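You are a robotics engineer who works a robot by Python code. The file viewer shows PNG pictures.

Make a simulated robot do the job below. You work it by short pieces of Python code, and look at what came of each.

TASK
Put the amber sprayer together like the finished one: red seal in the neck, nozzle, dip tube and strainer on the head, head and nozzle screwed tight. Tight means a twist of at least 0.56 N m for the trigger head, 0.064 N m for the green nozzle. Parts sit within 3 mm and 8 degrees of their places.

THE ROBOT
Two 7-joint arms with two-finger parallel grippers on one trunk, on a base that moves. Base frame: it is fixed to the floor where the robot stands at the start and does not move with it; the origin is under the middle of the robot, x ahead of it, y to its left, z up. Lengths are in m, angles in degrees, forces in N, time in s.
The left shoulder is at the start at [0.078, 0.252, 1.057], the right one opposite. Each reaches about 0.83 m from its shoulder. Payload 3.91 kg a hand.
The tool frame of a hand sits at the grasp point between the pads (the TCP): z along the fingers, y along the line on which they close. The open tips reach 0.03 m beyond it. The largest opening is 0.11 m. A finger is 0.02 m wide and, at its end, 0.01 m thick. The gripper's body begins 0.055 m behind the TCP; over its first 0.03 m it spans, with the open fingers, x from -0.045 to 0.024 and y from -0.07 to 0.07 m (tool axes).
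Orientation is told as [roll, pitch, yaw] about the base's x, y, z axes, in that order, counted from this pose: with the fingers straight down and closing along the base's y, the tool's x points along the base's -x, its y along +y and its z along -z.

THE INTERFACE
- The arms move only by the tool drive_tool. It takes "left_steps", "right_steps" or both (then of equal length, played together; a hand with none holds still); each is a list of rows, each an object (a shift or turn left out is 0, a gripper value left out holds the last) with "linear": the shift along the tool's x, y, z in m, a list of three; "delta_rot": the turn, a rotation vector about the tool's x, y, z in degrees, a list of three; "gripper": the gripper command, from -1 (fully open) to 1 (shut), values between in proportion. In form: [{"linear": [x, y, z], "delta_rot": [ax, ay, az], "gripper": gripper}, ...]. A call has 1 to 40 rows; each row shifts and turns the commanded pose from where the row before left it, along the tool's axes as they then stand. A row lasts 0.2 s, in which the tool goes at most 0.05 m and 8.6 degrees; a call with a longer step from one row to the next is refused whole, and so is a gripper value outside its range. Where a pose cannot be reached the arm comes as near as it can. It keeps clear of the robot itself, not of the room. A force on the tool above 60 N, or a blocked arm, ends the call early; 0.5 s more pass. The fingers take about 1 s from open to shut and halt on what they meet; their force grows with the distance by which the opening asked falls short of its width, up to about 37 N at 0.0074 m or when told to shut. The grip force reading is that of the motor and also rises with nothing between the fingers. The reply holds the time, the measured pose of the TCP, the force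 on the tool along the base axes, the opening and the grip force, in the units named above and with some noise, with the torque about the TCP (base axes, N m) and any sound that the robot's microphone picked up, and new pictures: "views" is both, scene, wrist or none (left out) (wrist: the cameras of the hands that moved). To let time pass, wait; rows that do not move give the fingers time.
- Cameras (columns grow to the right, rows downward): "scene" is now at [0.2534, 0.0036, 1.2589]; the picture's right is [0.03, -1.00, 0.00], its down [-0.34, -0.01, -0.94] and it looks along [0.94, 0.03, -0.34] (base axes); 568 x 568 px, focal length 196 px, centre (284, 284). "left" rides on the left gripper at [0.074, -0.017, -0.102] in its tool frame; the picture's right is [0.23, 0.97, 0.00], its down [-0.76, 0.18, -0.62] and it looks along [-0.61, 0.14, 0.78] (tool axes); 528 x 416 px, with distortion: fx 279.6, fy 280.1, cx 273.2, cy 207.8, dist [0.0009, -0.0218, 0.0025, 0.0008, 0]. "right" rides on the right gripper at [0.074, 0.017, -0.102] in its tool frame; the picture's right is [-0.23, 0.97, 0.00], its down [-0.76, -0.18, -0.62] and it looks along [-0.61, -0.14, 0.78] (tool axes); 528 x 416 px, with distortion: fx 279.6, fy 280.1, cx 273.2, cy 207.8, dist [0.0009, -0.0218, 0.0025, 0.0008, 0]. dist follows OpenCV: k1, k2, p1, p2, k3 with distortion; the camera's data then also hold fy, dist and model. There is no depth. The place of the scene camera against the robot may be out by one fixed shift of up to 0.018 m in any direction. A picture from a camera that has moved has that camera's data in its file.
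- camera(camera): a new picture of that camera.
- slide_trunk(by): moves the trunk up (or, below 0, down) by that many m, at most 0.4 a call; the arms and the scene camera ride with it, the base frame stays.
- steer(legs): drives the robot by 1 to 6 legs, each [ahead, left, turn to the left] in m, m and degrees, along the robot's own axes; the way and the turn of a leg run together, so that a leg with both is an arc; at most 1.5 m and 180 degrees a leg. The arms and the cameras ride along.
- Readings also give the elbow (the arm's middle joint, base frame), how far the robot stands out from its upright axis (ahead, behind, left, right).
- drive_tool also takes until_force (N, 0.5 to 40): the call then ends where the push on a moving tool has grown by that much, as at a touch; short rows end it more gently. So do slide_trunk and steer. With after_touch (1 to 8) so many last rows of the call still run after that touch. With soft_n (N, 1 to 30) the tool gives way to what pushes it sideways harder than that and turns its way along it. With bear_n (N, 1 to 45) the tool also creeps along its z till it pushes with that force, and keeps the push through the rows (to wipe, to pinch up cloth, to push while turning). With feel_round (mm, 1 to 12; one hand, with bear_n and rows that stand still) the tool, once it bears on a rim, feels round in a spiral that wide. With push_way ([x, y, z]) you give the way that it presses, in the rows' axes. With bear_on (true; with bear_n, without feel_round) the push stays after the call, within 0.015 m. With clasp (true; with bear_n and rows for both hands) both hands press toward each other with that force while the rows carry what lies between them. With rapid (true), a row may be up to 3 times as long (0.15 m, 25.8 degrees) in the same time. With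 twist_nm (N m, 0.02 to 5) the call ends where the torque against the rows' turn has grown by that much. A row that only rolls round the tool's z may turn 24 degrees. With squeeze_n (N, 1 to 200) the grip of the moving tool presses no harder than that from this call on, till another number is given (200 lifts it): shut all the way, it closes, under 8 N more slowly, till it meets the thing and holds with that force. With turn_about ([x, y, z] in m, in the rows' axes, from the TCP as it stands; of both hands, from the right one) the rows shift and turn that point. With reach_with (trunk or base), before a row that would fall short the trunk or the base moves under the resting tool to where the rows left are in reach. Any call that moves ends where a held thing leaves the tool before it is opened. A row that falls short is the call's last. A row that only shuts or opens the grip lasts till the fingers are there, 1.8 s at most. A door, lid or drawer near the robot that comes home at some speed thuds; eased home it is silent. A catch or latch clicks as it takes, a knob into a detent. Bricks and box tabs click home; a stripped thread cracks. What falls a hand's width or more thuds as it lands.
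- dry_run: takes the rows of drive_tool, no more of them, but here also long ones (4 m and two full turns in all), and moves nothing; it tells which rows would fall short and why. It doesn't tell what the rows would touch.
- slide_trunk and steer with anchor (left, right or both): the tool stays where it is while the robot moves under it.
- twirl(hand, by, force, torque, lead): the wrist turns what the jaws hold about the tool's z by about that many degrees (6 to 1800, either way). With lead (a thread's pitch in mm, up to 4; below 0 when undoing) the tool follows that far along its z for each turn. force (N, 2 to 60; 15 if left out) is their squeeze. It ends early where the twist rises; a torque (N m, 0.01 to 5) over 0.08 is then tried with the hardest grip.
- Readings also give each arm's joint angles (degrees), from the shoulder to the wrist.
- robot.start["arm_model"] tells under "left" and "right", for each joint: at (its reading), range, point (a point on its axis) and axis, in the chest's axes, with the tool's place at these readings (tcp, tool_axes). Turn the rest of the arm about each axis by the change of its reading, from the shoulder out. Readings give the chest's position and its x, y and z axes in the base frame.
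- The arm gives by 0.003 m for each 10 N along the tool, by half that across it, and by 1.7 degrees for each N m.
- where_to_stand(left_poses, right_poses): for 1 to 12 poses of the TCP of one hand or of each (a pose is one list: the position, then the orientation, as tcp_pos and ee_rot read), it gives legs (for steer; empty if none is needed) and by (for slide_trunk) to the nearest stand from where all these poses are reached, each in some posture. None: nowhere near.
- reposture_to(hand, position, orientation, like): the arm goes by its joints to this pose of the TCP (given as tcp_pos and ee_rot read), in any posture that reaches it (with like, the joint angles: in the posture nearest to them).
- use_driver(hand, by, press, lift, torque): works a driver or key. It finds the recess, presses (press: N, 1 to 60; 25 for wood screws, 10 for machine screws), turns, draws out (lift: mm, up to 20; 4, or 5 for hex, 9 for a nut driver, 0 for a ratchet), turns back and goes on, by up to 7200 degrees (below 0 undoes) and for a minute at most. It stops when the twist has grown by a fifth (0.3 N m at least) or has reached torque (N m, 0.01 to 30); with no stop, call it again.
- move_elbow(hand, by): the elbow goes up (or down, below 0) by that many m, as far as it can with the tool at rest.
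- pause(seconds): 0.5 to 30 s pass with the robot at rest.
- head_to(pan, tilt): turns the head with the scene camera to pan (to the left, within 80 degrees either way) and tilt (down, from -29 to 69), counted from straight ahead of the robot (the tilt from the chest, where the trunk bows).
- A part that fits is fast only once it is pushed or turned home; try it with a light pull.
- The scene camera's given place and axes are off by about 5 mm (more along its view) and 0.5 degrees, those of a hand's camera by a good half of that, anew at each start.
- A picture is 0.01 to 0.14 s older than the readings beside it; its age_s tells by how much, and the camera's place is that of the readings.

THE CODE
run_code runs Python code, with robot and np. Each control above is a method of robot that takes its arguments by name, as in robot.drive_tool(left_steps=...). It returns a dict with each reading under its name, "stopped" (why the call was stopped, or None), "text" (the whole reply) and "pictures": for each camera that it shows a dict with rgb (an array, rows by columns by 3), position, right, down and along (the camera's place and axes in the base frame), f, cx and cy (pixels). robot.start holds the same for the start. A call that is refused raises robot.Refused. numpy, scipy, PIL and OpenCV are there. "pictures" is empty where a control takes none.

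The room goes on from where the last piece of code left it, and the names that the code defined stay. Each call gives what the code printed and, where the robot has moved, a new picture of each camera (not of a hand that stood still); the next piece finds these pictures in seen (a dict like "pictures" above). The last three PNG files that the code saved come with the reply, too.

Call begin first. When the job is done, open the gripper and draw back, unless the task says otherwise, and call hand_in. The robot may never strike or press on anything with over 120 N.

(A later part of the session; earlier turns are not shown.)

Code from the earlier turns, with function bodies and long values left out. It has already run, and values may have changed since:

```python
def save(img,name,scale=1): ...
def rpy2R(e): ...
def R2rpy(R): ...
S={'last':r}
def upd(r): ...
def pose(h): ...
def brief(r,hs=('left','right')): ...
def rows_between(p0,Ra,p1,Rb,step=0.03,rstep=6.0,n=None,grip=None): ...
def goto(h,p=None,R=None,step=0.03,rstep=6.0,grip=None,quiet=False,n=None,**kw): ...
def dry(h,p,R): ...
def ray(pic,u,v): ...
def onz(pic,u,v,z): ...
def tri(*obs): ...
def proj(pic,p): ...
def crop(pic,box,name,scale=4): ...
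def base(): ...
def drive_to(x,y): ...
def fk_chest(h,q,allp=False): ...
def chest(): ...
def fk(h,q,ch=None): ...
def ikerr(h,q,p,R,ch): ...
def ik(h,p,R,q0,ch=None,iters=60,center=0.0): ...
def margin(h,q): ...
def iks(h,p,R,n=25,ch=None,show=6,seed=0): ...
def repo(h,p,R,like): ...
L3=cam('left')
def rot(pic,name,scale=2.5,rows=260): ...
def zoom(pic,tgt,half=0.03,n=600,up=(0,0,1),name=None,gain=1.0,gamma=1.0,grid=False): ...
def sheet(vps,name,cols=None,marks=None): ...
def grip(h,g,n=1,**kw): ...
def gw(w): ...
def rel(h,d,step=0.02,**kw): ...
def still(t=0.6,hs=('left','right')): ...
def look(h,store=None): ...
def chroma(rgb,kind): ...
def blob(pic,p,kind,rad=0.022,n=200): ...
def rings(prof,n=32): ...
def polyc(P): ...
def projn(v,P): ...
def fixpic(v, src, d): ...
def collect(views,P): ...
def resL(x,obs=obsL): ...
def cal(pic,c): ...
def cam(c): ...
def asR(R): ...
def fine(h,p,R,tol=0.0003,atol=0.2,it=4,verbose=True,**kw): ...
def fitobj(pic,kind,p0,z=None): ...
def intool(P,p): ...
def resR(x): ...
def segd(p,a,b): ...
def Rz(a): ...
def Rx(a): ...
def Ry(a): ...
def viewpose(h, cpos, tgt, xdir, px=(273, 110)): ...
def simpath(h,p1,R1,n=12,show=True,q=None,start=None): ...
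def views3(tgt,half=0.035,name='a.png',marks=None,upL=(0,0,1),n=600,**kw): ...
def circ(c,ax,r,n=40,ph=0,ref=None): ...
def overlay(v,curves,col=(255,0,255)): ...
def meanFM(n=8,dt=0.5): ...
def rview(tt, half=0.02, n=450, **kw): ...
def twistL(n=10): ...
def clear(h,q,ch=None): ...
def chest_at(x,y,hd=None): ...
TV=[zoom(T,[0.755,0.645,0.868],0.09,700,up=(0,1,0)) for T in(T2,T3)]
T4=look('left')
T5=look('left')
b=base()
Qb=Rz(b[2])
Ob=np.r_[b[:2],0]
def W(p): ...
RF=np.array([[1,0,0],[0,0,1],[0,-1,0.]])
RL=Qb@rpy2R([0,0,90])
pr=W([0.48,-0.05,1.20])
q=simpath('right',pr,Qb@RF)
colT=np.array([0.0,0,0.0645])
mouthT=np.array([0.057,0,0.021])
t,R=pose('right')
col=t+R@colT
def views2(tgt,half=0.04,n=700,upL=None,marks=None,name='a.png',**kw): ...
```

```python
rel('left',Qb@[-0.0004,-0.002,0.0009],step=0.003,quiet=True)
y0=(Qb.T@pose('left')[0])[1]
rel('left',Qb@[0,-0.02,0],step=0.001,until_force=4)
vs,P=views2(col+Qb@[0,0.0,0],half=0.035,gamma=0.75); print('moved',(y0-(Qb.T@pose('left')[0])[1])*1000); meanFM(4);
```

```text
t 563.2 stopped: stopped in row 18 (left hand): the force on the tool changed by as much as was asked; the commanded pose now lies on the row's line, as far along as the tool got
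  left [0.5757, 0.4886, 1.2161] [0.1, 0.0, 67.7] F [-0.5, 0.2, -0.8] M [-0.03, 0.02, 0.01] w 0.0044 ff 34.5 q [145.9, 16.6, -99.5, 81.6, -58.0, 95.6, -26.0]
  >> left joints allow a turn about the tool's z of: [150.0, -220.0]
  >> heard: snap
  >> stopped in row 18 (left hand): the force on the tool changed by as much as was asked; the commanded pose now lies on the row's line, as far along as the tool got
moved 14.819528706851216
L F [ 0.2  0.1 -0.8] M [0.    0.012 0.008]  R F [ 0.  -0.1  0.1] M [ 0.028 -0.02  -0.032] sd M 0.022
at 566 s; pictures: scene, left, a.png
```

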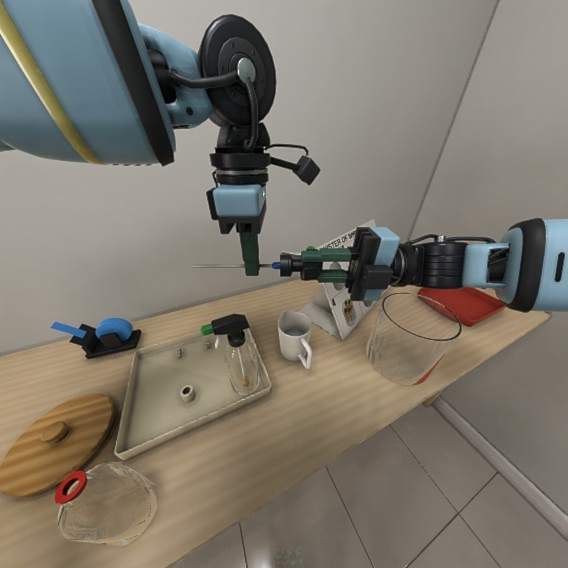

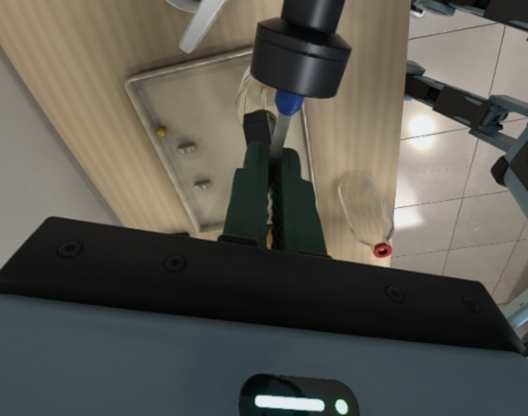

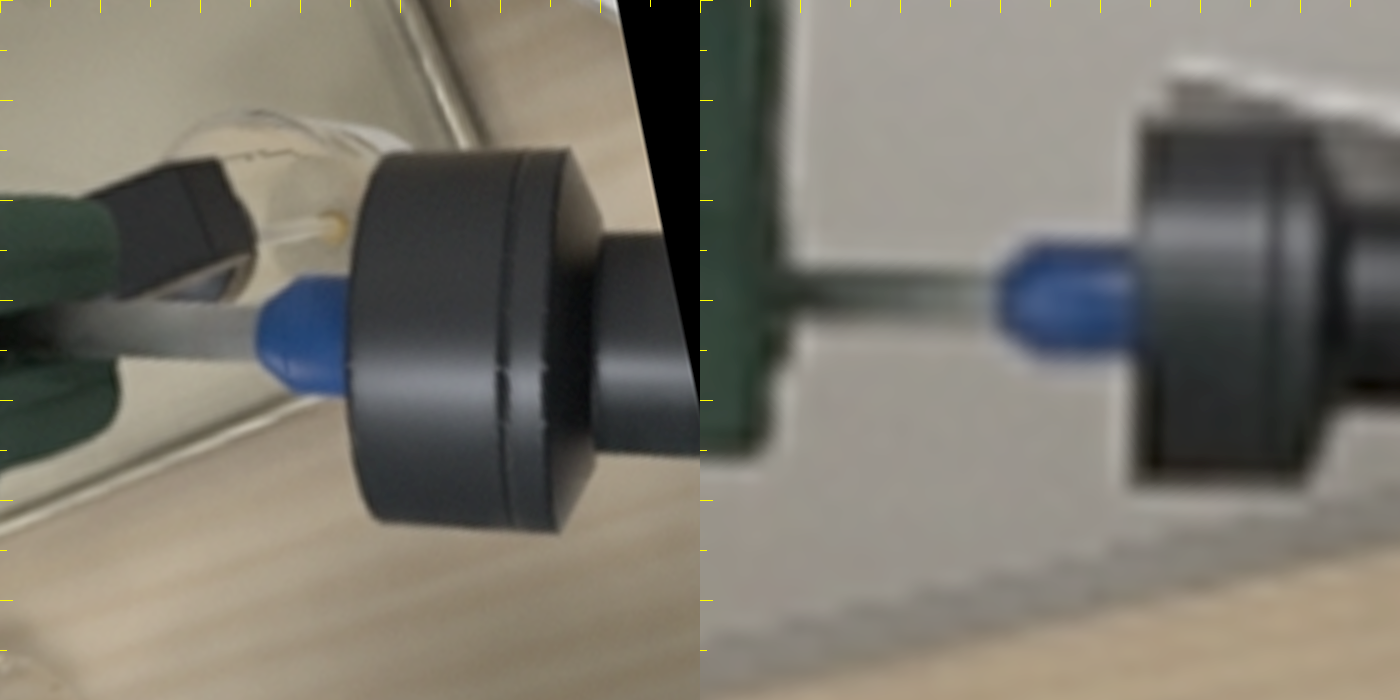

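```python
def relpos(): return Qb.T@(pose('left')[0]-pose('right')[0])*1000
print(relpos())
rel('left',Qb@[0,-0.010,0],step=0.0007,until_force=10); still(0.5,()); print(relpos())
C1=cam('scene');P1=look('left')
rel('left',Qb@[0,0.004,0],step=0.0004,until_force=2); still(0.5,()); print(relpos()); meanFM(3)
C2=cam('scene');P2=look('left')
sheet([zoom(P1,col,0.035,600,up=Qb@[1,0,0],gamma=0.75),zoom(P2,col,0.035,600,up=Qb@[1,0,0],gamma=0.75)],'a.png')
```

```text
[  0.1943 107.8391  18.    ]
t 568.5 stopped: stopped in row 11 (left hand): the force on the tool changed by as much as was asked; the commanded pose now lies on the row's line, as far along as the tool got
  left [0.573, 0.4853, 1.216] [0.0, -0.1, 68.1] F [-0.7, 0.6, -0.7] M [-0.01, 0.02, 0.0] w 0.0044 ff 34.6 q [145.8, 15.9, -99.4, 81.2, -58.1, 95.7, -25.7]
  >> left joints allow a turn about the tool's z of: [150.0, -220.0]
  >> stopped in row 11 (left hand): the force on the tool changed by as much as was asked; the commanded pose now lies on the row's line, as far along as the tool got
[  0.2749 107.1155  16.9   ]
t 571.3 stopped: stopped in row 6 (left hand): the force on the tool changed by as much as was asked; the commanded pose now lies on the row's line, as far along as the tool got
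  left [0.5732, 0.4853, 1.217] [0.0, -0.1, 68.1] F [-0.1, -0.7, -0.4] M [-0.05, 0.0, -0.01] w 0.0044 ff 35.3 q [145.8, 16.1, -99.3, 81.3, -58.1, 95.8, -25.7]
  >> left joints allow a turn about the tool's z of: [150.0, -220.0]
  >> stopped in row 6 (left hand): the force on the tool changed by as much as was asked; the commanded pose now lies on the row's line, as far along as the tool got
[  0.2463 106.131   18.3   ]
L F [ 0.5  0.  -0.4] M [-0.107 -0.007 -0.023]  R F [-0.3  0.2 -0.5] M [ 0.1   -0.027  0.03 ] sd M 0.046
at 574 s; pictures: scene, a.png
```

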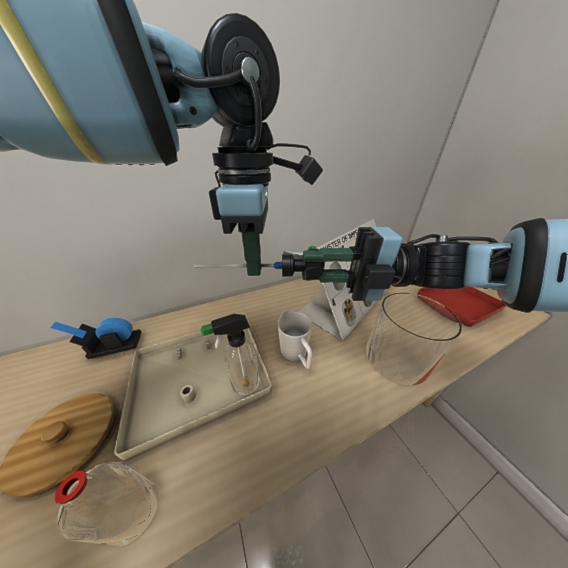

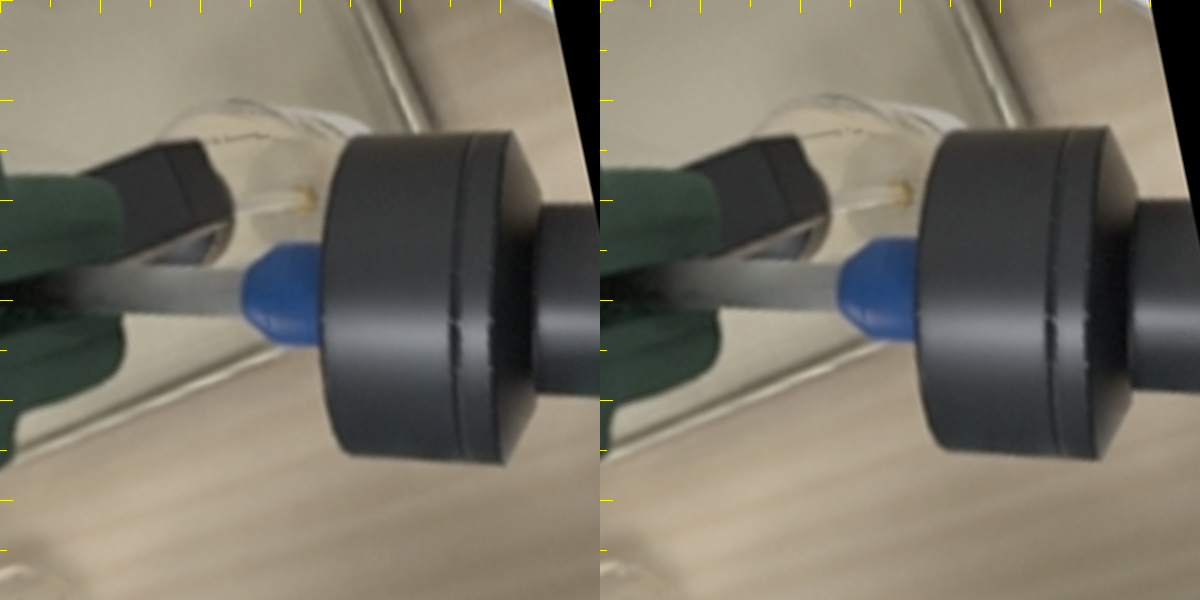

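```python
grip('left',gw(0.04),n=2,squeeze_n=15)
rel('left',[0,0,0.05],step=0.012,quiet=True)
t,R=pose('right')
goto('left',t+R@[0,0,0.17]+[0,0,0.11],RL)
P=look('left');C=cam('scene');t,R=pose('right');mid=t+R@[0,0,0.13]
vs=[zoom(P,mid,0.1,800,up=Qb@[1,0,0]),zoom(C,mid,0.1,800)]
sheet(vs,'a.png',marks=[t+R@[0,0,z] for z in(0.0645,0.1,0.15,0.2)])
```

```text
t 575.0 stopped: None
  left [0.5733, 0.4853, 1.217] [0.0, -0.1, 68.1] F [0.1, 0.8, -0.1] M [0.02, 0.0, 0.01] w 0.0403 ff 0.1 q [145.8, 16.0, -99.3, 81.3, -58.1, 95.8, -25.6]
  >> left joints allow a turn about the tool's z of: [150.0, -220.0]
t 577.4 stopped: None
  left [0.5943, 0.5461, 1.3104] [0.0, 0.1, 67.7] F [0.5, -0.1, 0.2] M [-0.01, -0.04, 0.04] w 0.0403 ff 0.0 q [152.7, 20.6, -96.6, 73.3, -55.2, 107.9, -34.1]
  >> left joints allow a turn about the tool's z of: [140.0, -220.0]
at 578 s; pictures: scene, left, a.png
```

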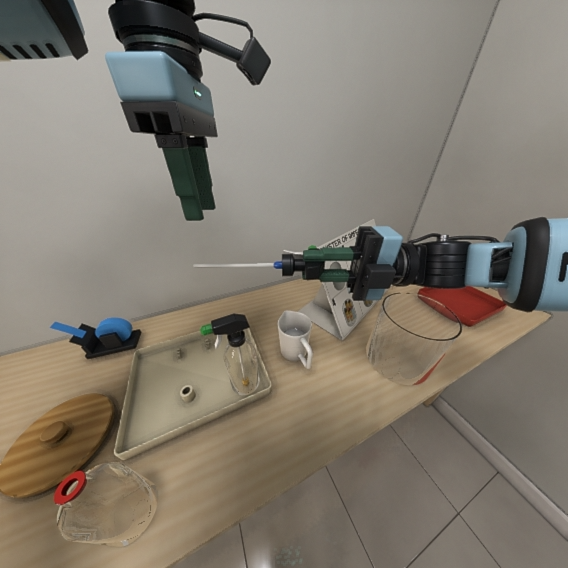

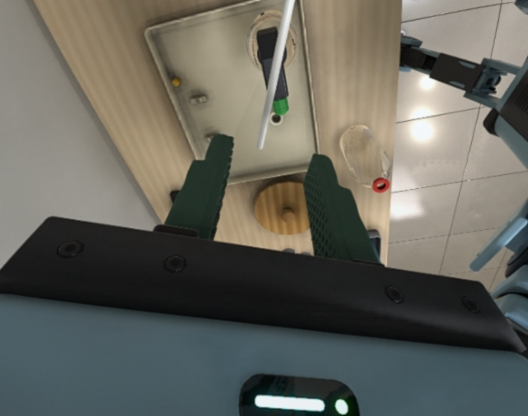

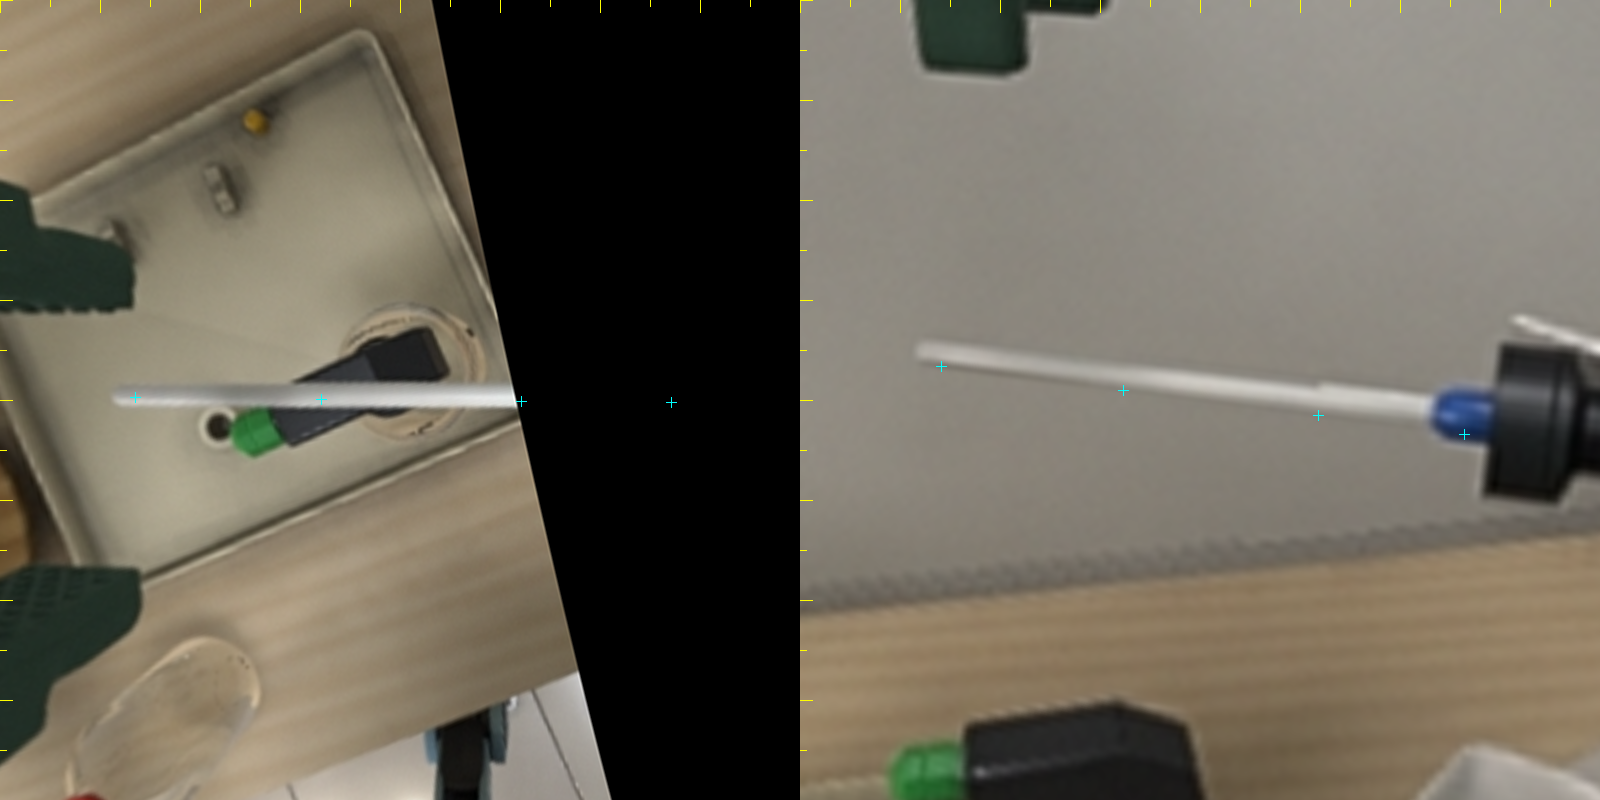

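```python
a,b=TV
print('rim',tri((a,527,430),(b,520,430)),onz(a,527,430,0.876),onz(b,520,430,0.876),onz(a,554,690,0.876),onz(b,556,690,0.876))
goto('right',W([0.43,-0.20,1.24]),Qb@RF); print(S['last']['right_elbow'],clear('right',S['last']['right_joint angles']))
goto('left',[0.72,0.64,1.20],[0,0,30],quiet=True,grip=gw(0.024),squeeze_n=15)
print(clear('left',simpath('left',[0.779,0.58,0.89],[0,0,2])))
goto('left',[0.775,0.58,1.05],[0,0,2],quiet=True)
goto('left',[0.778,0.58,0.935],[0,0,2],step=0.015); print(clear('left',S['last']['left_joint angles']))
P=look('left'); str0=np.array([0.7806,0.58,0.8545]); ps=fitobj(P,'yellow',str0); print(ps,intool(P,ps)*1000)
sheet([zoom(P,ps+[0,0,0.01],0.04,700,up=(1,0,0))],'a.png',marks=[ps,ps+[0,0,0.021]])
```

```text
rim (array([0.7973, 0.6212, 0.8692]), [0.002023825186611806, 0.002023825186611684]) [0.7973 0.6163 0.876 ] [0.7952 0.6204 0.876 ] [0.7975 0.561  0.876 ] [0.7972 0.562  0.876 ]
t 579.5 stopped: None
  right [0.4302, 0.2714, 1.2397] [-90.1, 0.1, 157.6] F [-0.3, 0.4, -1.1] M [0.01, 0.02, -0.01] w 0.0229 ff 37.5 q [147.8, 70.6, -121.5, 112.4, 13.0, 51.5, -2.8]
  >> right joints allow a turn about the tool's z of: [180.0, -190.0]
[0.0561, 0.0394, 1.2442] {'can': 0.116, 'can2': 0.109}
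left sim [ 108.   23. -104.   56.  -84.   76. -123.] err 0.0 elbow [0.583 0.807 1.153] lowest 1.153 wrist [0.779 0.58  1.08 ]
{'fin_tip': 0.071, 'fin_top': 0.113, 'bottle': 0.088}
t 585.0 stopped: None
  left [0.7775, 0.5791, 0.9339] [0.1, -0.3, 1.9] F [-0.6, 0.7, 0.3] M [0.0, 0.0, -0.01] w 0.0245 ff 0.1 q [113.4, 24.4, -102.5, 59.8, -83.5, 79.9, -121.1]
  >> left joints allow a turn about the tool's z of: [50.0, -300.0]
{'fin_tip': 0.084, 'bottle': 0.102}
[0.7809 0.5789 0.8545] [-2.9961 -0.4404 79.6161]
at 585 s; pictures: scene, right, left, a.png
```

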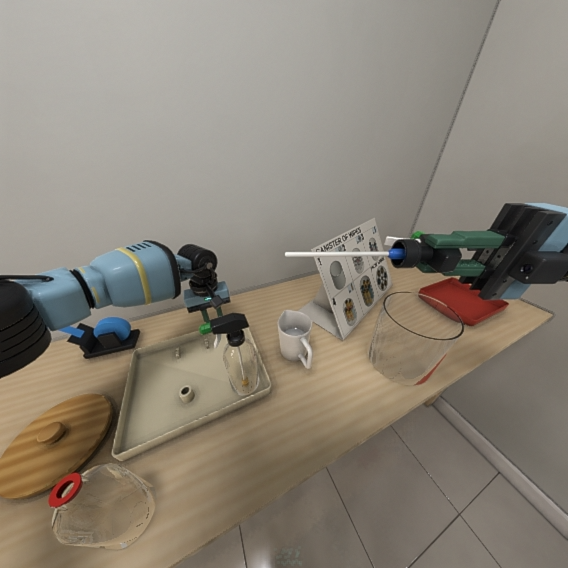

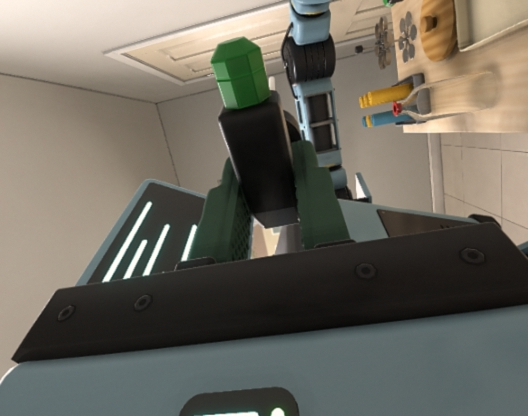

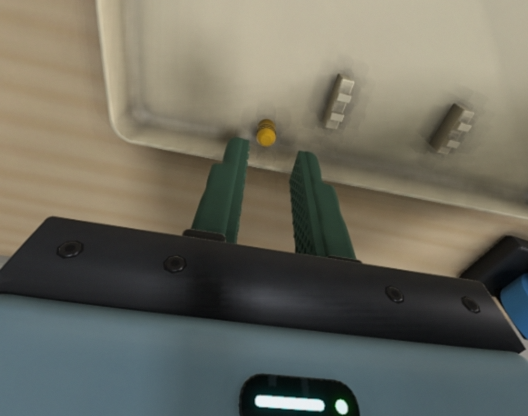

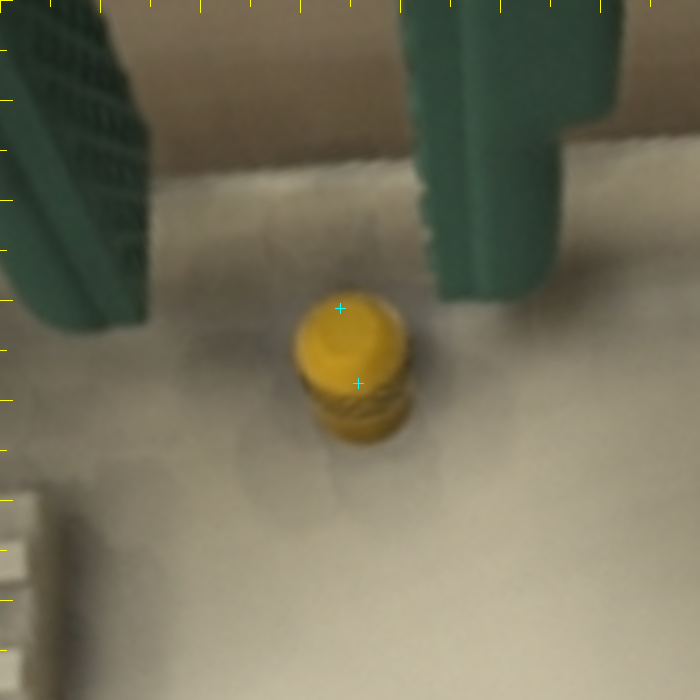

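```python
t,R=P['tcp']
rel('left',[0.7792-t[0],0.578-t[1],-0.018],step=0.006,quiet=True)
rel('left',[0,0,0.8905-t[2]+0.018],step=0.003,until_force=2.5)
P=look('left');t,R=P['tcp']
v=zoom(P,t+R@[0,0,0.026],0.025,700,up=(1,0,0),gamma=0.75)
zb=t[2]-0.8542
cur=[circ(t+R@[0,0,zb],[0,0,1],0.006),circ(t+R@[0,0,zb-0.016],[0,0,1],0.006),circ(t+R@[0,0,zb-0.021],[0,0,1],0.0037)]
sheet([overlay(v,cur)],'a.png')
```

```text
t 588.8 stopped: None
  left [0.7791, 0.5791, 0.8926] [0.2, -0.3, 1.9] F [-0.2, 0.0, -0.5] M [0.0, 0.03, 0.01] w 0.0245 ff 0.0 q [109.3, 22.9, -103.1, 56.6, -84.9, 76.4, -122.5]
  >> left joints allow a turn about the tool's z of: [50.0, -300.0]
at 589 s; pictures: scene, left, a.png
```

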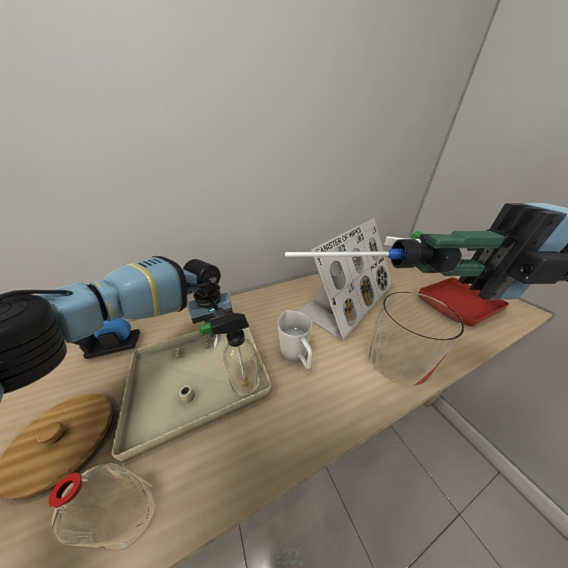

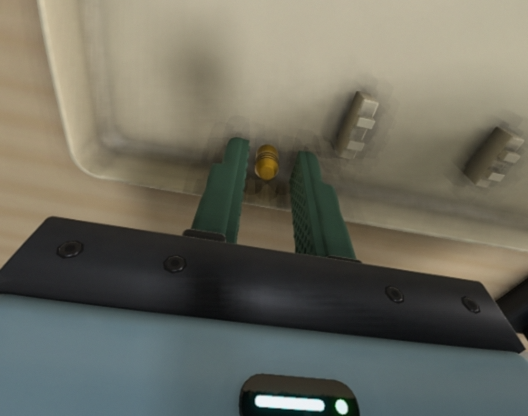

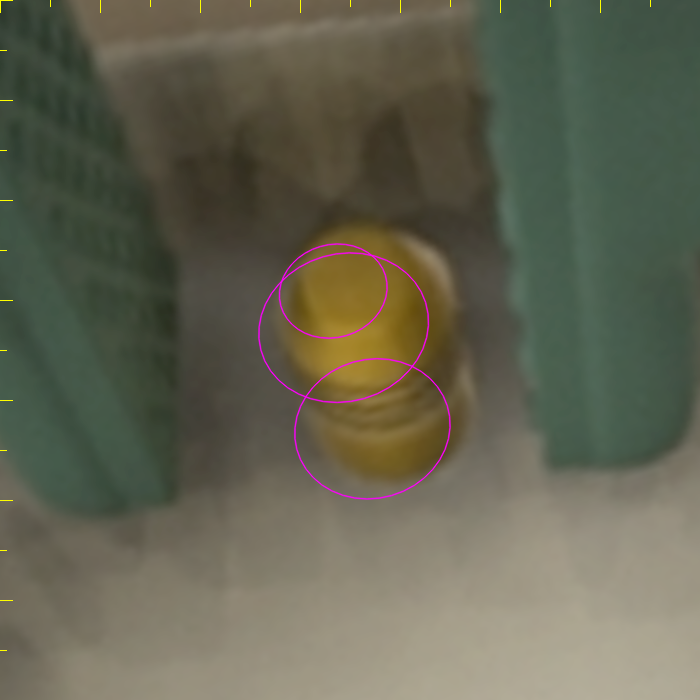

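```python
rel('left',[0.0003,-0.0015,0],quiet=True)
grip('left',1,n=3,squeeze_n=15)
rel('left',[0,0,0.035],step=0.007)
P=look('left');t,R=P['tcp']
v=zoom(P,t+R@[0,0,0.026],0.025,700,up=(1,0,0),gamma=0.75)
zb=0.0363
cur=[circ(t+R@[0,0,zb],[0,0,1],0.006),circ(t+R@[0,0,zb-0.016],[0,0,1],0.006),circ(t+R@[0,0,zb-0.021],[0,0,1],0.0037)]
sheet([overlay(v,cur)],'a.png')
```

```text
t 591.6 stopped: None
  left [0.7804, 0.5766, 0.8922] [0.2, -0.3, 1.9] F [0.9, -0.8, -0.5] M [0.02, 0.01, 0.01] w 0.0107 ff 16.5 q [109.3, 22.6, -103.0, 56.1, -84.8, 76.5, -122.6]
  >> left joints allow a turn about the tool's z of: [50.0, -300.0]
t 593.0 stopped: None
  left [0.7806, 0.5773, 0.9268] [0.2, -0.3, 1.9] F [0.6, 0.4, -0.6] M [0.05, -0.02, 0.03] w 0.0107 ff 15.9 q [112.3, 23.5, -102.0, 57.7, -84.0, 79.7, -122.1]
  >> left joints allow a turn about the tool's z of: [50.0, -300.0]
at 594 s; pictures: scene, left, a.png
```

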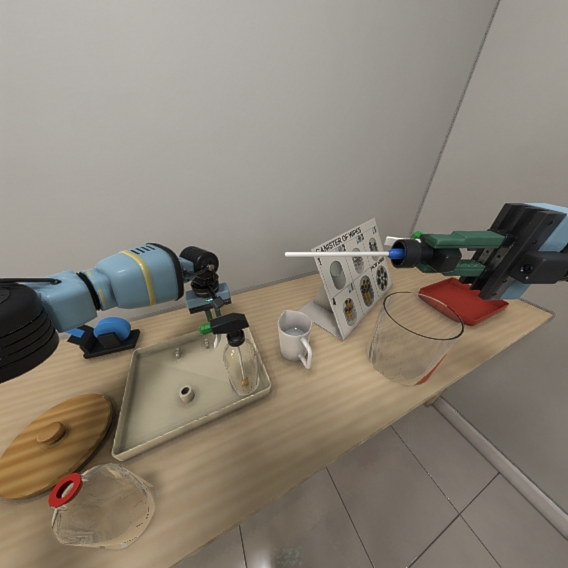

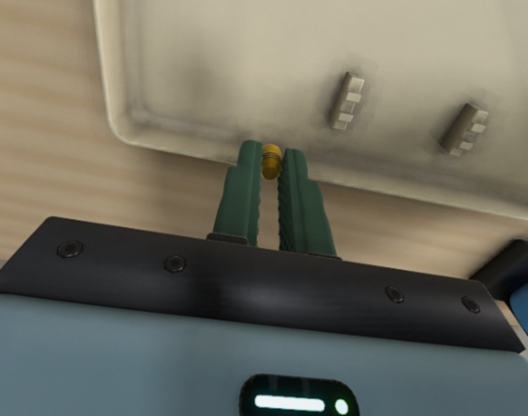

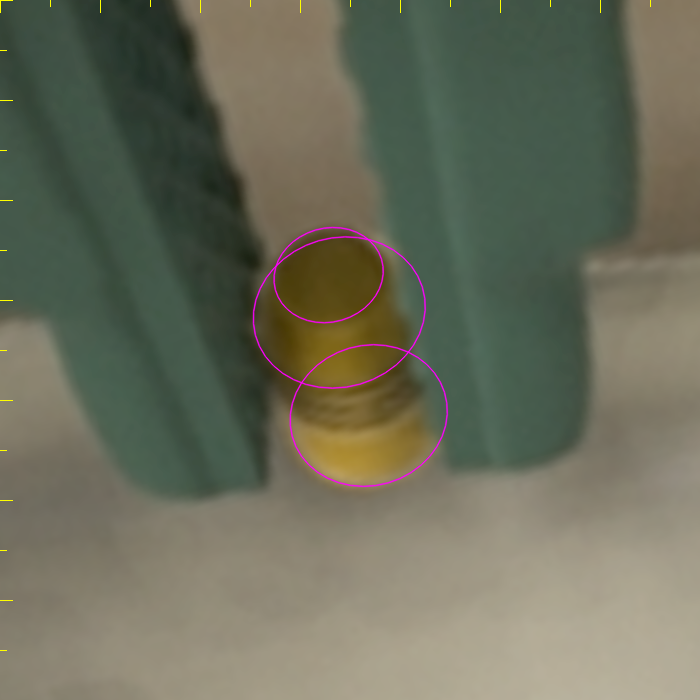

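```python
goto('left',[0.76,0.62,1.18],[0,0,2],quiet=True)
goto('left',W([0.52,0.22,1.21]),RL,quiet=True,rstep=8)
RLh=Qb@np.array([[0,-1,0],[0,0,-1],[1,0,0.]]); print(np.linalg.det(RLh))
pl=W([0.48,0.15,1.22])
q=simpath('left',pl,RLh);print(clear('left',q));print(dry('left',pl,RLh))
goto('left',pl,RLh); print(S['last']['left_elbow'],clear('left',S['last']['left_joint angles']))
```

```text
1.0
left sim [102.  60. -71. 104. -13.  48. -74.] err 0.0 elbow [0.53  1.015 1.159] lowest 1.159 wrist [0.683 0.753 1.22 ]
{'fin_tip': 0.1, 'rolls': 0.112}
every row is in reach
t 601.7 stopped: None
  left [0.6112, 0.576, 1.2207] [54.5, 89.9, 122.5] F [-0.6, 0.1, -0.5] M [0.02, -0.02, 0.01] w 0.0107 ff 16.5 q [99.9, 59.2, -68.7, 103.9, -14.6, 48.0, -73.1]
  >> left joints allow a turn about the tool's z of: [140.0, -290.0]
[0.5325, 1.0158, 1.1588] {'fin_tip': 0.098, 'rolls': 0.111}
at 602 s; pictures: scene, left
```

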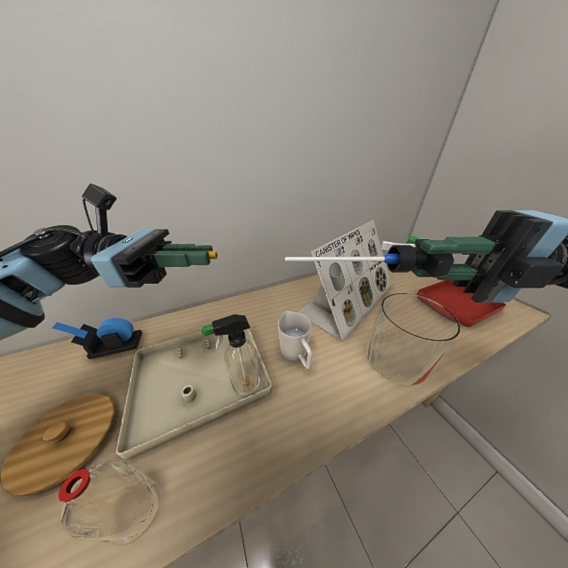

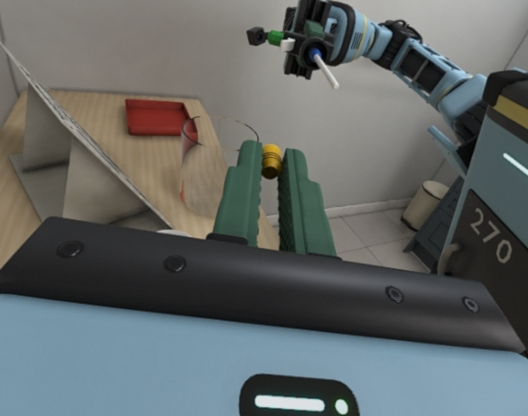

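```python
goto('right',W([0.46,-0.165,1.23]),Qb@RF,step=0.015)
endT=np.array([0.001,0,0.206]);smT=np.array([0,0,0.0363])
t,R=pose('right');te=t+R@endT
goto('left',te+Qb@[0,0.012,0]-RLh@smT,RLh,step=0.012)
vs,P=views2(te+Qb@[0,0.006,0],half=0.03,upL=Qb@[0,-1,0],marks=[te,pose('left')[0]+pose('left')[1]@smT])
```

```text
t 603.0 stopped: None
  right [0.4725, 0.2943, 1.2309] [-90.2, -0.1, 157.7] F [0.0, 0.5, -0.8] M [-0.02, 0.02, 0.03] w 0.0229 ff 36.8 q [138.5, 62.7, -116.2, 108.0, 16.0, 48.1, -7.5]
  >> right joints allow a turn about the tool's z of: [190.0, -230.0]
t 604.6 stopped: None
  left [0.5682, 0.529, 1.2335] [27.2, 89.7, 94.9] F [-0.7, -0.7, 0.3] M [0.0, 0.01, 0.01] w 0.0107 ff 16.9 q [102.7, 54.8, -70.4, 110.7, -18.9, 37.2, -67.3]
  >> left joints allow a turn about the tool's z of: [140.0, -290.0]
at 605 s; pictures: scene, right, left, a.png
```

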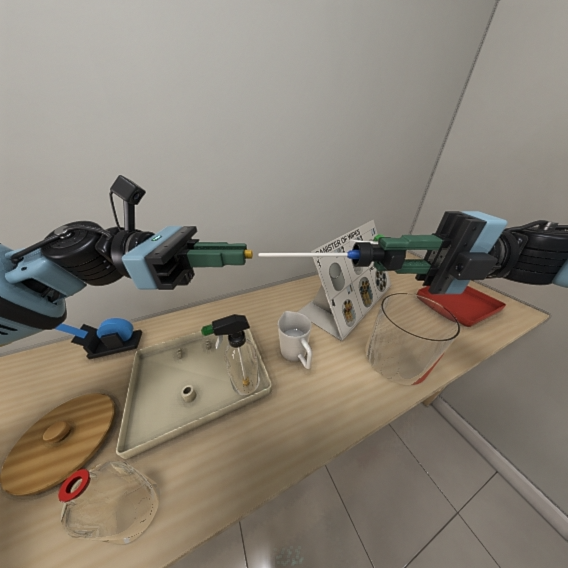

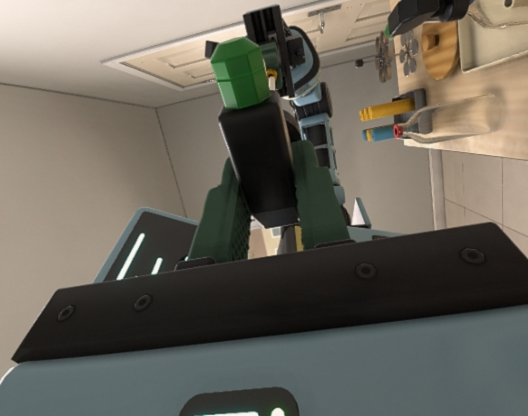

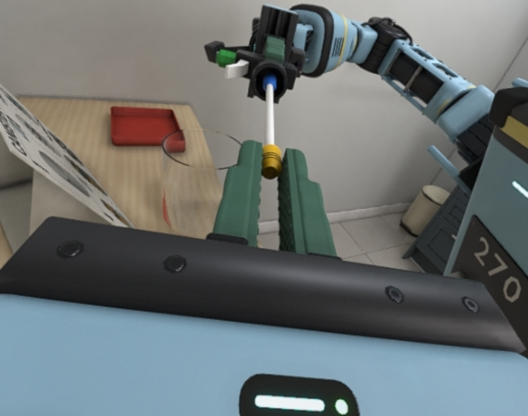

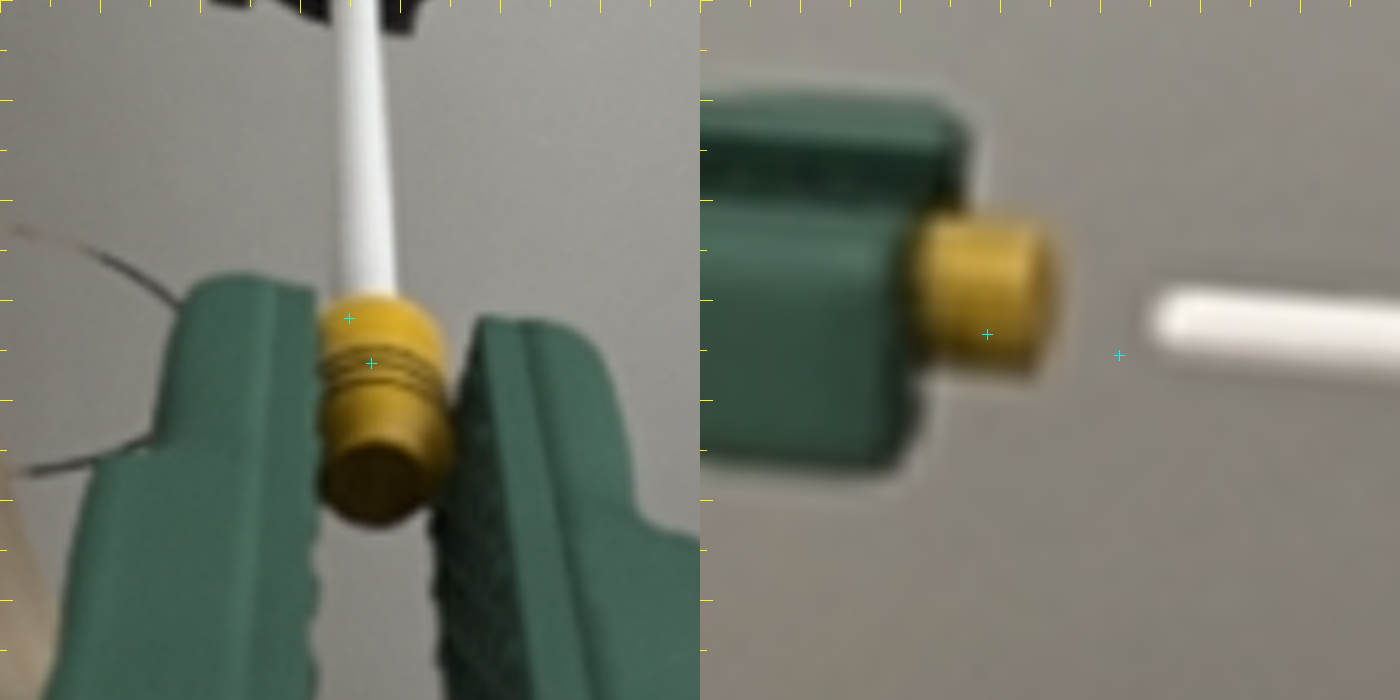

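```python
def tri2(obs,ax):
    ax=np.array(ax,float);A=[];B=[]
    for v,u,w in obs:
        o,d=ray(v,u,w);n=np.cross(d,ax);n/=np.linalg.norm(n);A.append(n);B.append(n@o)
    A.append(ax);B.append(0);return np.linalg.lstsq(np.array(A),np.array(B),rcond=None)[0]
a,b=vs;ax=Qb@[0,1,0]
pt=tri2([(a,369.5,285),(b,490,321)],ax);pS=tri2([(a,382,357),(b,315,295)],ax)
print(Qb.T@(pt-pS)*1000, Qb.T@(tri2([(a,357,5),(b,690,334)],ax)-pt)*1000, Qb.T@(tri2([(a,378,483),(b,315,295)],ax)-pS)*1000)
```

```text
[ 0.5929 -0.     -1.4097] [ 0.7971  0.     -0.0982] [ 0.5271 -0.     -0.2592]
at 605 s; pictures: none, as the robot has not moved
```

```python
rel('left',Qb@[0.0005,-0.007,-0.0014],step=0.003,until_force=2)
vs,P=views2(te+Qb@[0,0.0,0],half=0.025,upL=Qb@[0,-1,0])
```

```text
t 606.0 stopped: None
  left [0.5665, 0.5215, 1.2317] [31.1, 89.8, 98.9] F [-0.1, 0.2, 0.4] M [0.02, -0.01, 0.02] w 0.0107 ff 15.9 q [102.7, 53.8, -70.7, 110.5, -19.4, 36.5, -67.1]
  >> left joints allow a turn about the tool's z of: [140.0, -300.0]
at 607 s; pictures: scene, left, a.png
```

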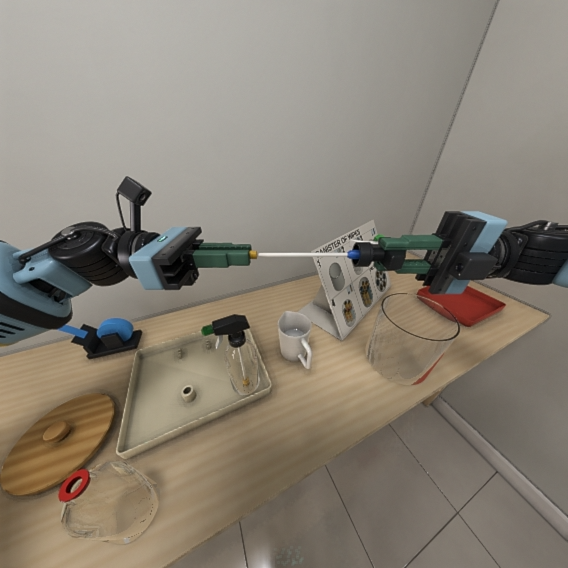

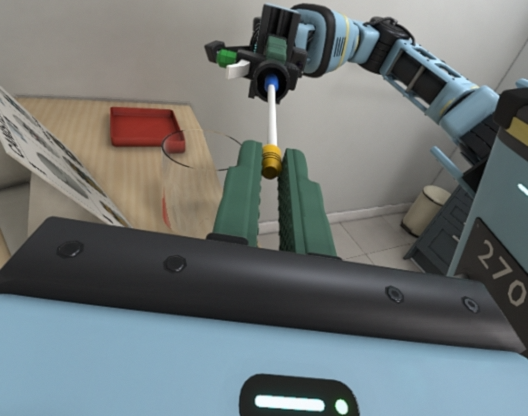

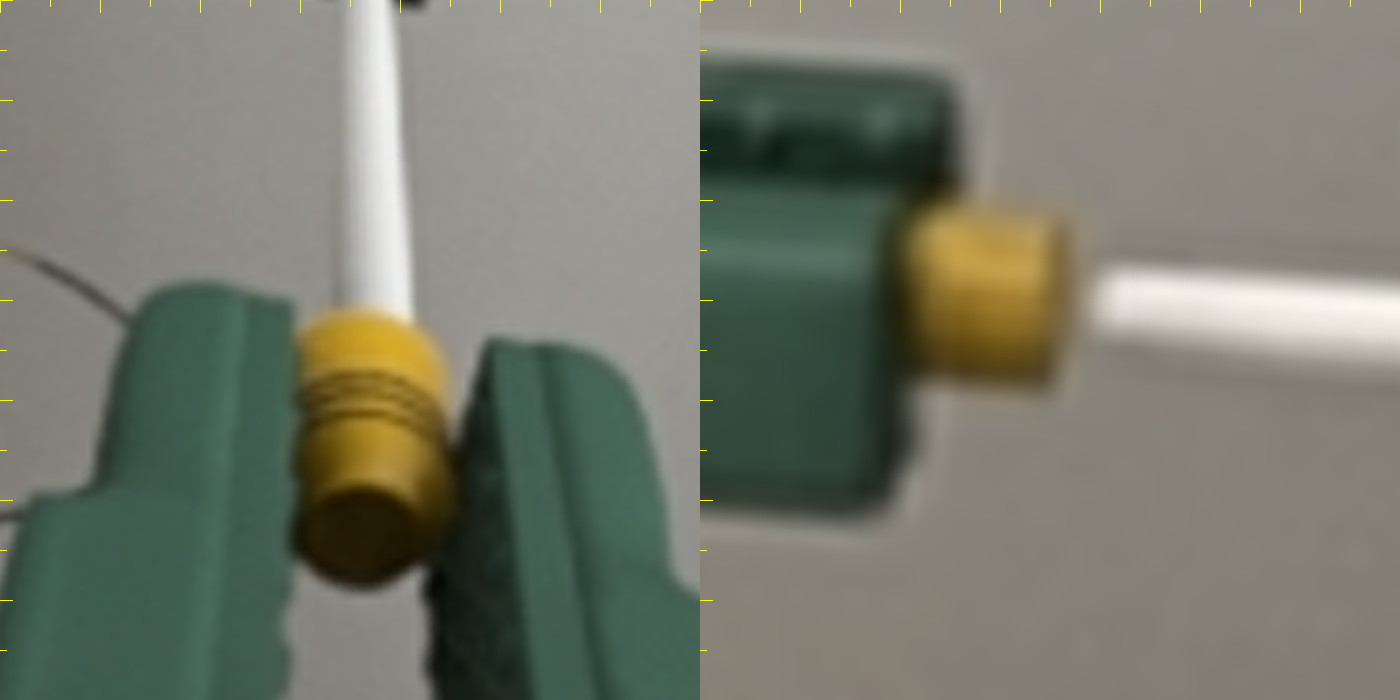

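```python
a,b=vs
pt=tri2([(a,379.5,300),(b,440,305)],ax);pS=tri2([(a,372,385),(b,320,299)],ax)
d=Qb.T@(pt-pS);print(d*1000)
rel('left',Qb@[0.7*d[0],-0.001,0.7*d[2]],quiet=True)
rp0=relpos()
rel('left',Qb@[0,-0.018,0],step=0.0008,until_force=4)
vs,P=views2(te+Qb@[0,0.0,0],half=0.025,upL=Qb@[0,-1,0]); print(relpos()-rp0); meanFM(3);
```

```text
[-0.5496 -0.      0.4728]
t 610.9 stopped: stopped in row 17 (left hand): the force on the tool changed by as much as was asked; the commanded pose now lies on the row's line, as far along as the tool got
  left [0.5618, 0.5108, 1.2301] [29.8, 89.8, 97.6] F [0.7, 1.0, 0.0] M [0.06, 0.02, 0.03] w 0.0107 ff 16.5 q [104.7, 52.6, -72.5, 110.8, -19.1, 34.6, -67.1]
  >> left joints allow a turn about the tool's z of: [140.0, -300.0]
  >> heard: snap
  >> stopped in row 17 (left hand): the force on the tool changed by as much as was asked; the commanded pose now lies on the row's line, as far along as the tool got
[ 1.2279 -8.7916 -1.1   ]
L F [0.2 0.4 0.3] M [ 0.007 -0.017 -0.007]  R F [ 0.  -1.1 -0.6] M [-0.043  0.    -0.023] sd M 0.025
at 613 s; pictures: scene, left, a.png
```

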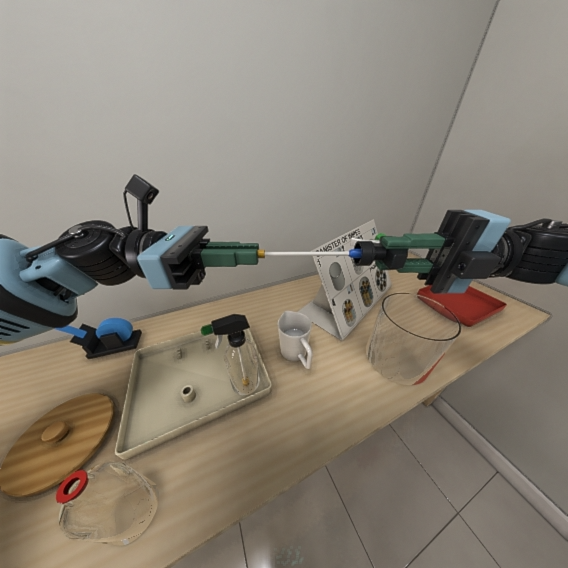

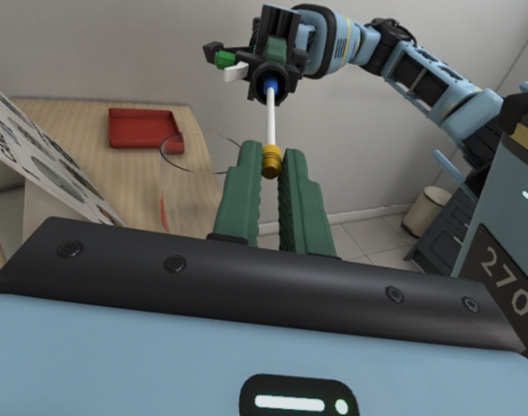

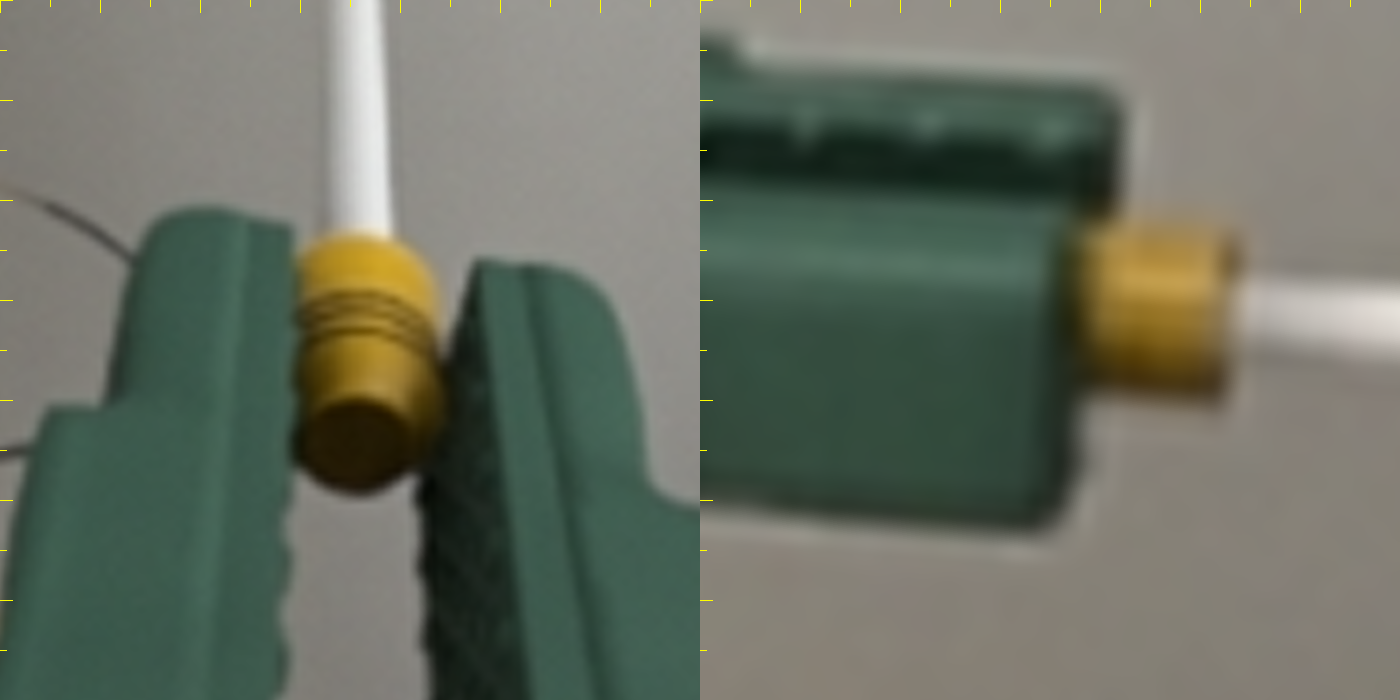

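```python
rel('left',Qb@[0,-0.008,0],step=0.0006,until_force=8); still(0.5,()); print(relpos()-rp0)
rel('left',Qb@[0,0.004,0],step=0.0004,until_force=1.8); still(0.5,()); print(relpos()-rp0)
grip('left',gw(0.04),n=2)
rel('left',Qb@[0,0.06,0],step=0.012,quiet=True)
P=look('left');C=cam('scene');t,R=pose('right')
vC=zoom(C,t+R@[0,0,0.13],0.11,1000)
L3c=cal(L3,'left');vF=zoom(L3c,[0.585,0.5365,0.87],0.025,500)
sheet([vC],'a.png');sheet([vF,zoom(P,t+R@[0,0,0.21],0.025,500,up=Qb@[0,-1,0])],'b.png')
```

```text
t 616.0 stopped: stopped in row 13 (left hand): the force on the tool changed by as much as was asked; the commanded pose now lies on the row's line, as far along as the tool got
  left [0.5605, 0.5094, 1.232] [24.2, 89.7, 91.7] F [0.2, 0.1, -0.1] M [0.01, -0.01, 0.04] w 0.0107 ff 16.2 q [104.7, 51.9, -72.4, 110.3, -19.3, 34.8, -67.0]
  >> left joints allow a turn about the tool's z of: [140.0, -300.0]
  >> stopped in row 13 (left hand): the force on the tool changed by as much as was asked; the commanded pose now lies on the row's line, as far along as the tool got
[ 1.1021 -9.2755  0.4   ]
t 617.8 stopped: stopped in row 4 (left hand): the force on the tool changed by as much as was asked; the commanded pose now lies on the row's line, as far along as the tool got
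  left [0.5607, 0.5096, 1.2323] [25.9, 89.9, 93.4] F [0.1, -0.2, -0.2] M [0.02, 0.0, 0.08] w 0.0107 ff 16.1 q [104.7, 52.2, -72.4, 110.7, -19.3, 34.6, -66.8]
  >> left joints allow a turn about the tool's z of: [140.0, -300.0]
  >> stopped in row 4 (left hand): the force on the tool changed by as much as was asked; the commanded pose now lies on the row's line, as far along as the tool got
[ 0.9882 -8.998   1.1   ]
t 619.5 stopped: None
  left [0.5608, 0.5095, 1.2323] [26.9, 89.8, 94.4] F [-0.2, -0.3, -1.0] M [0.01, -0.02, 0.0] w 0.04 ff 0.0 q [104.6, 52.2, -72.4, 110.7, -19.3, 34.6, -66.8]
  >> left joints allow a turn about the tool's z of: [140.0, -300.0]
at 621 s; pictures: scene, left, a.png, b.png
```

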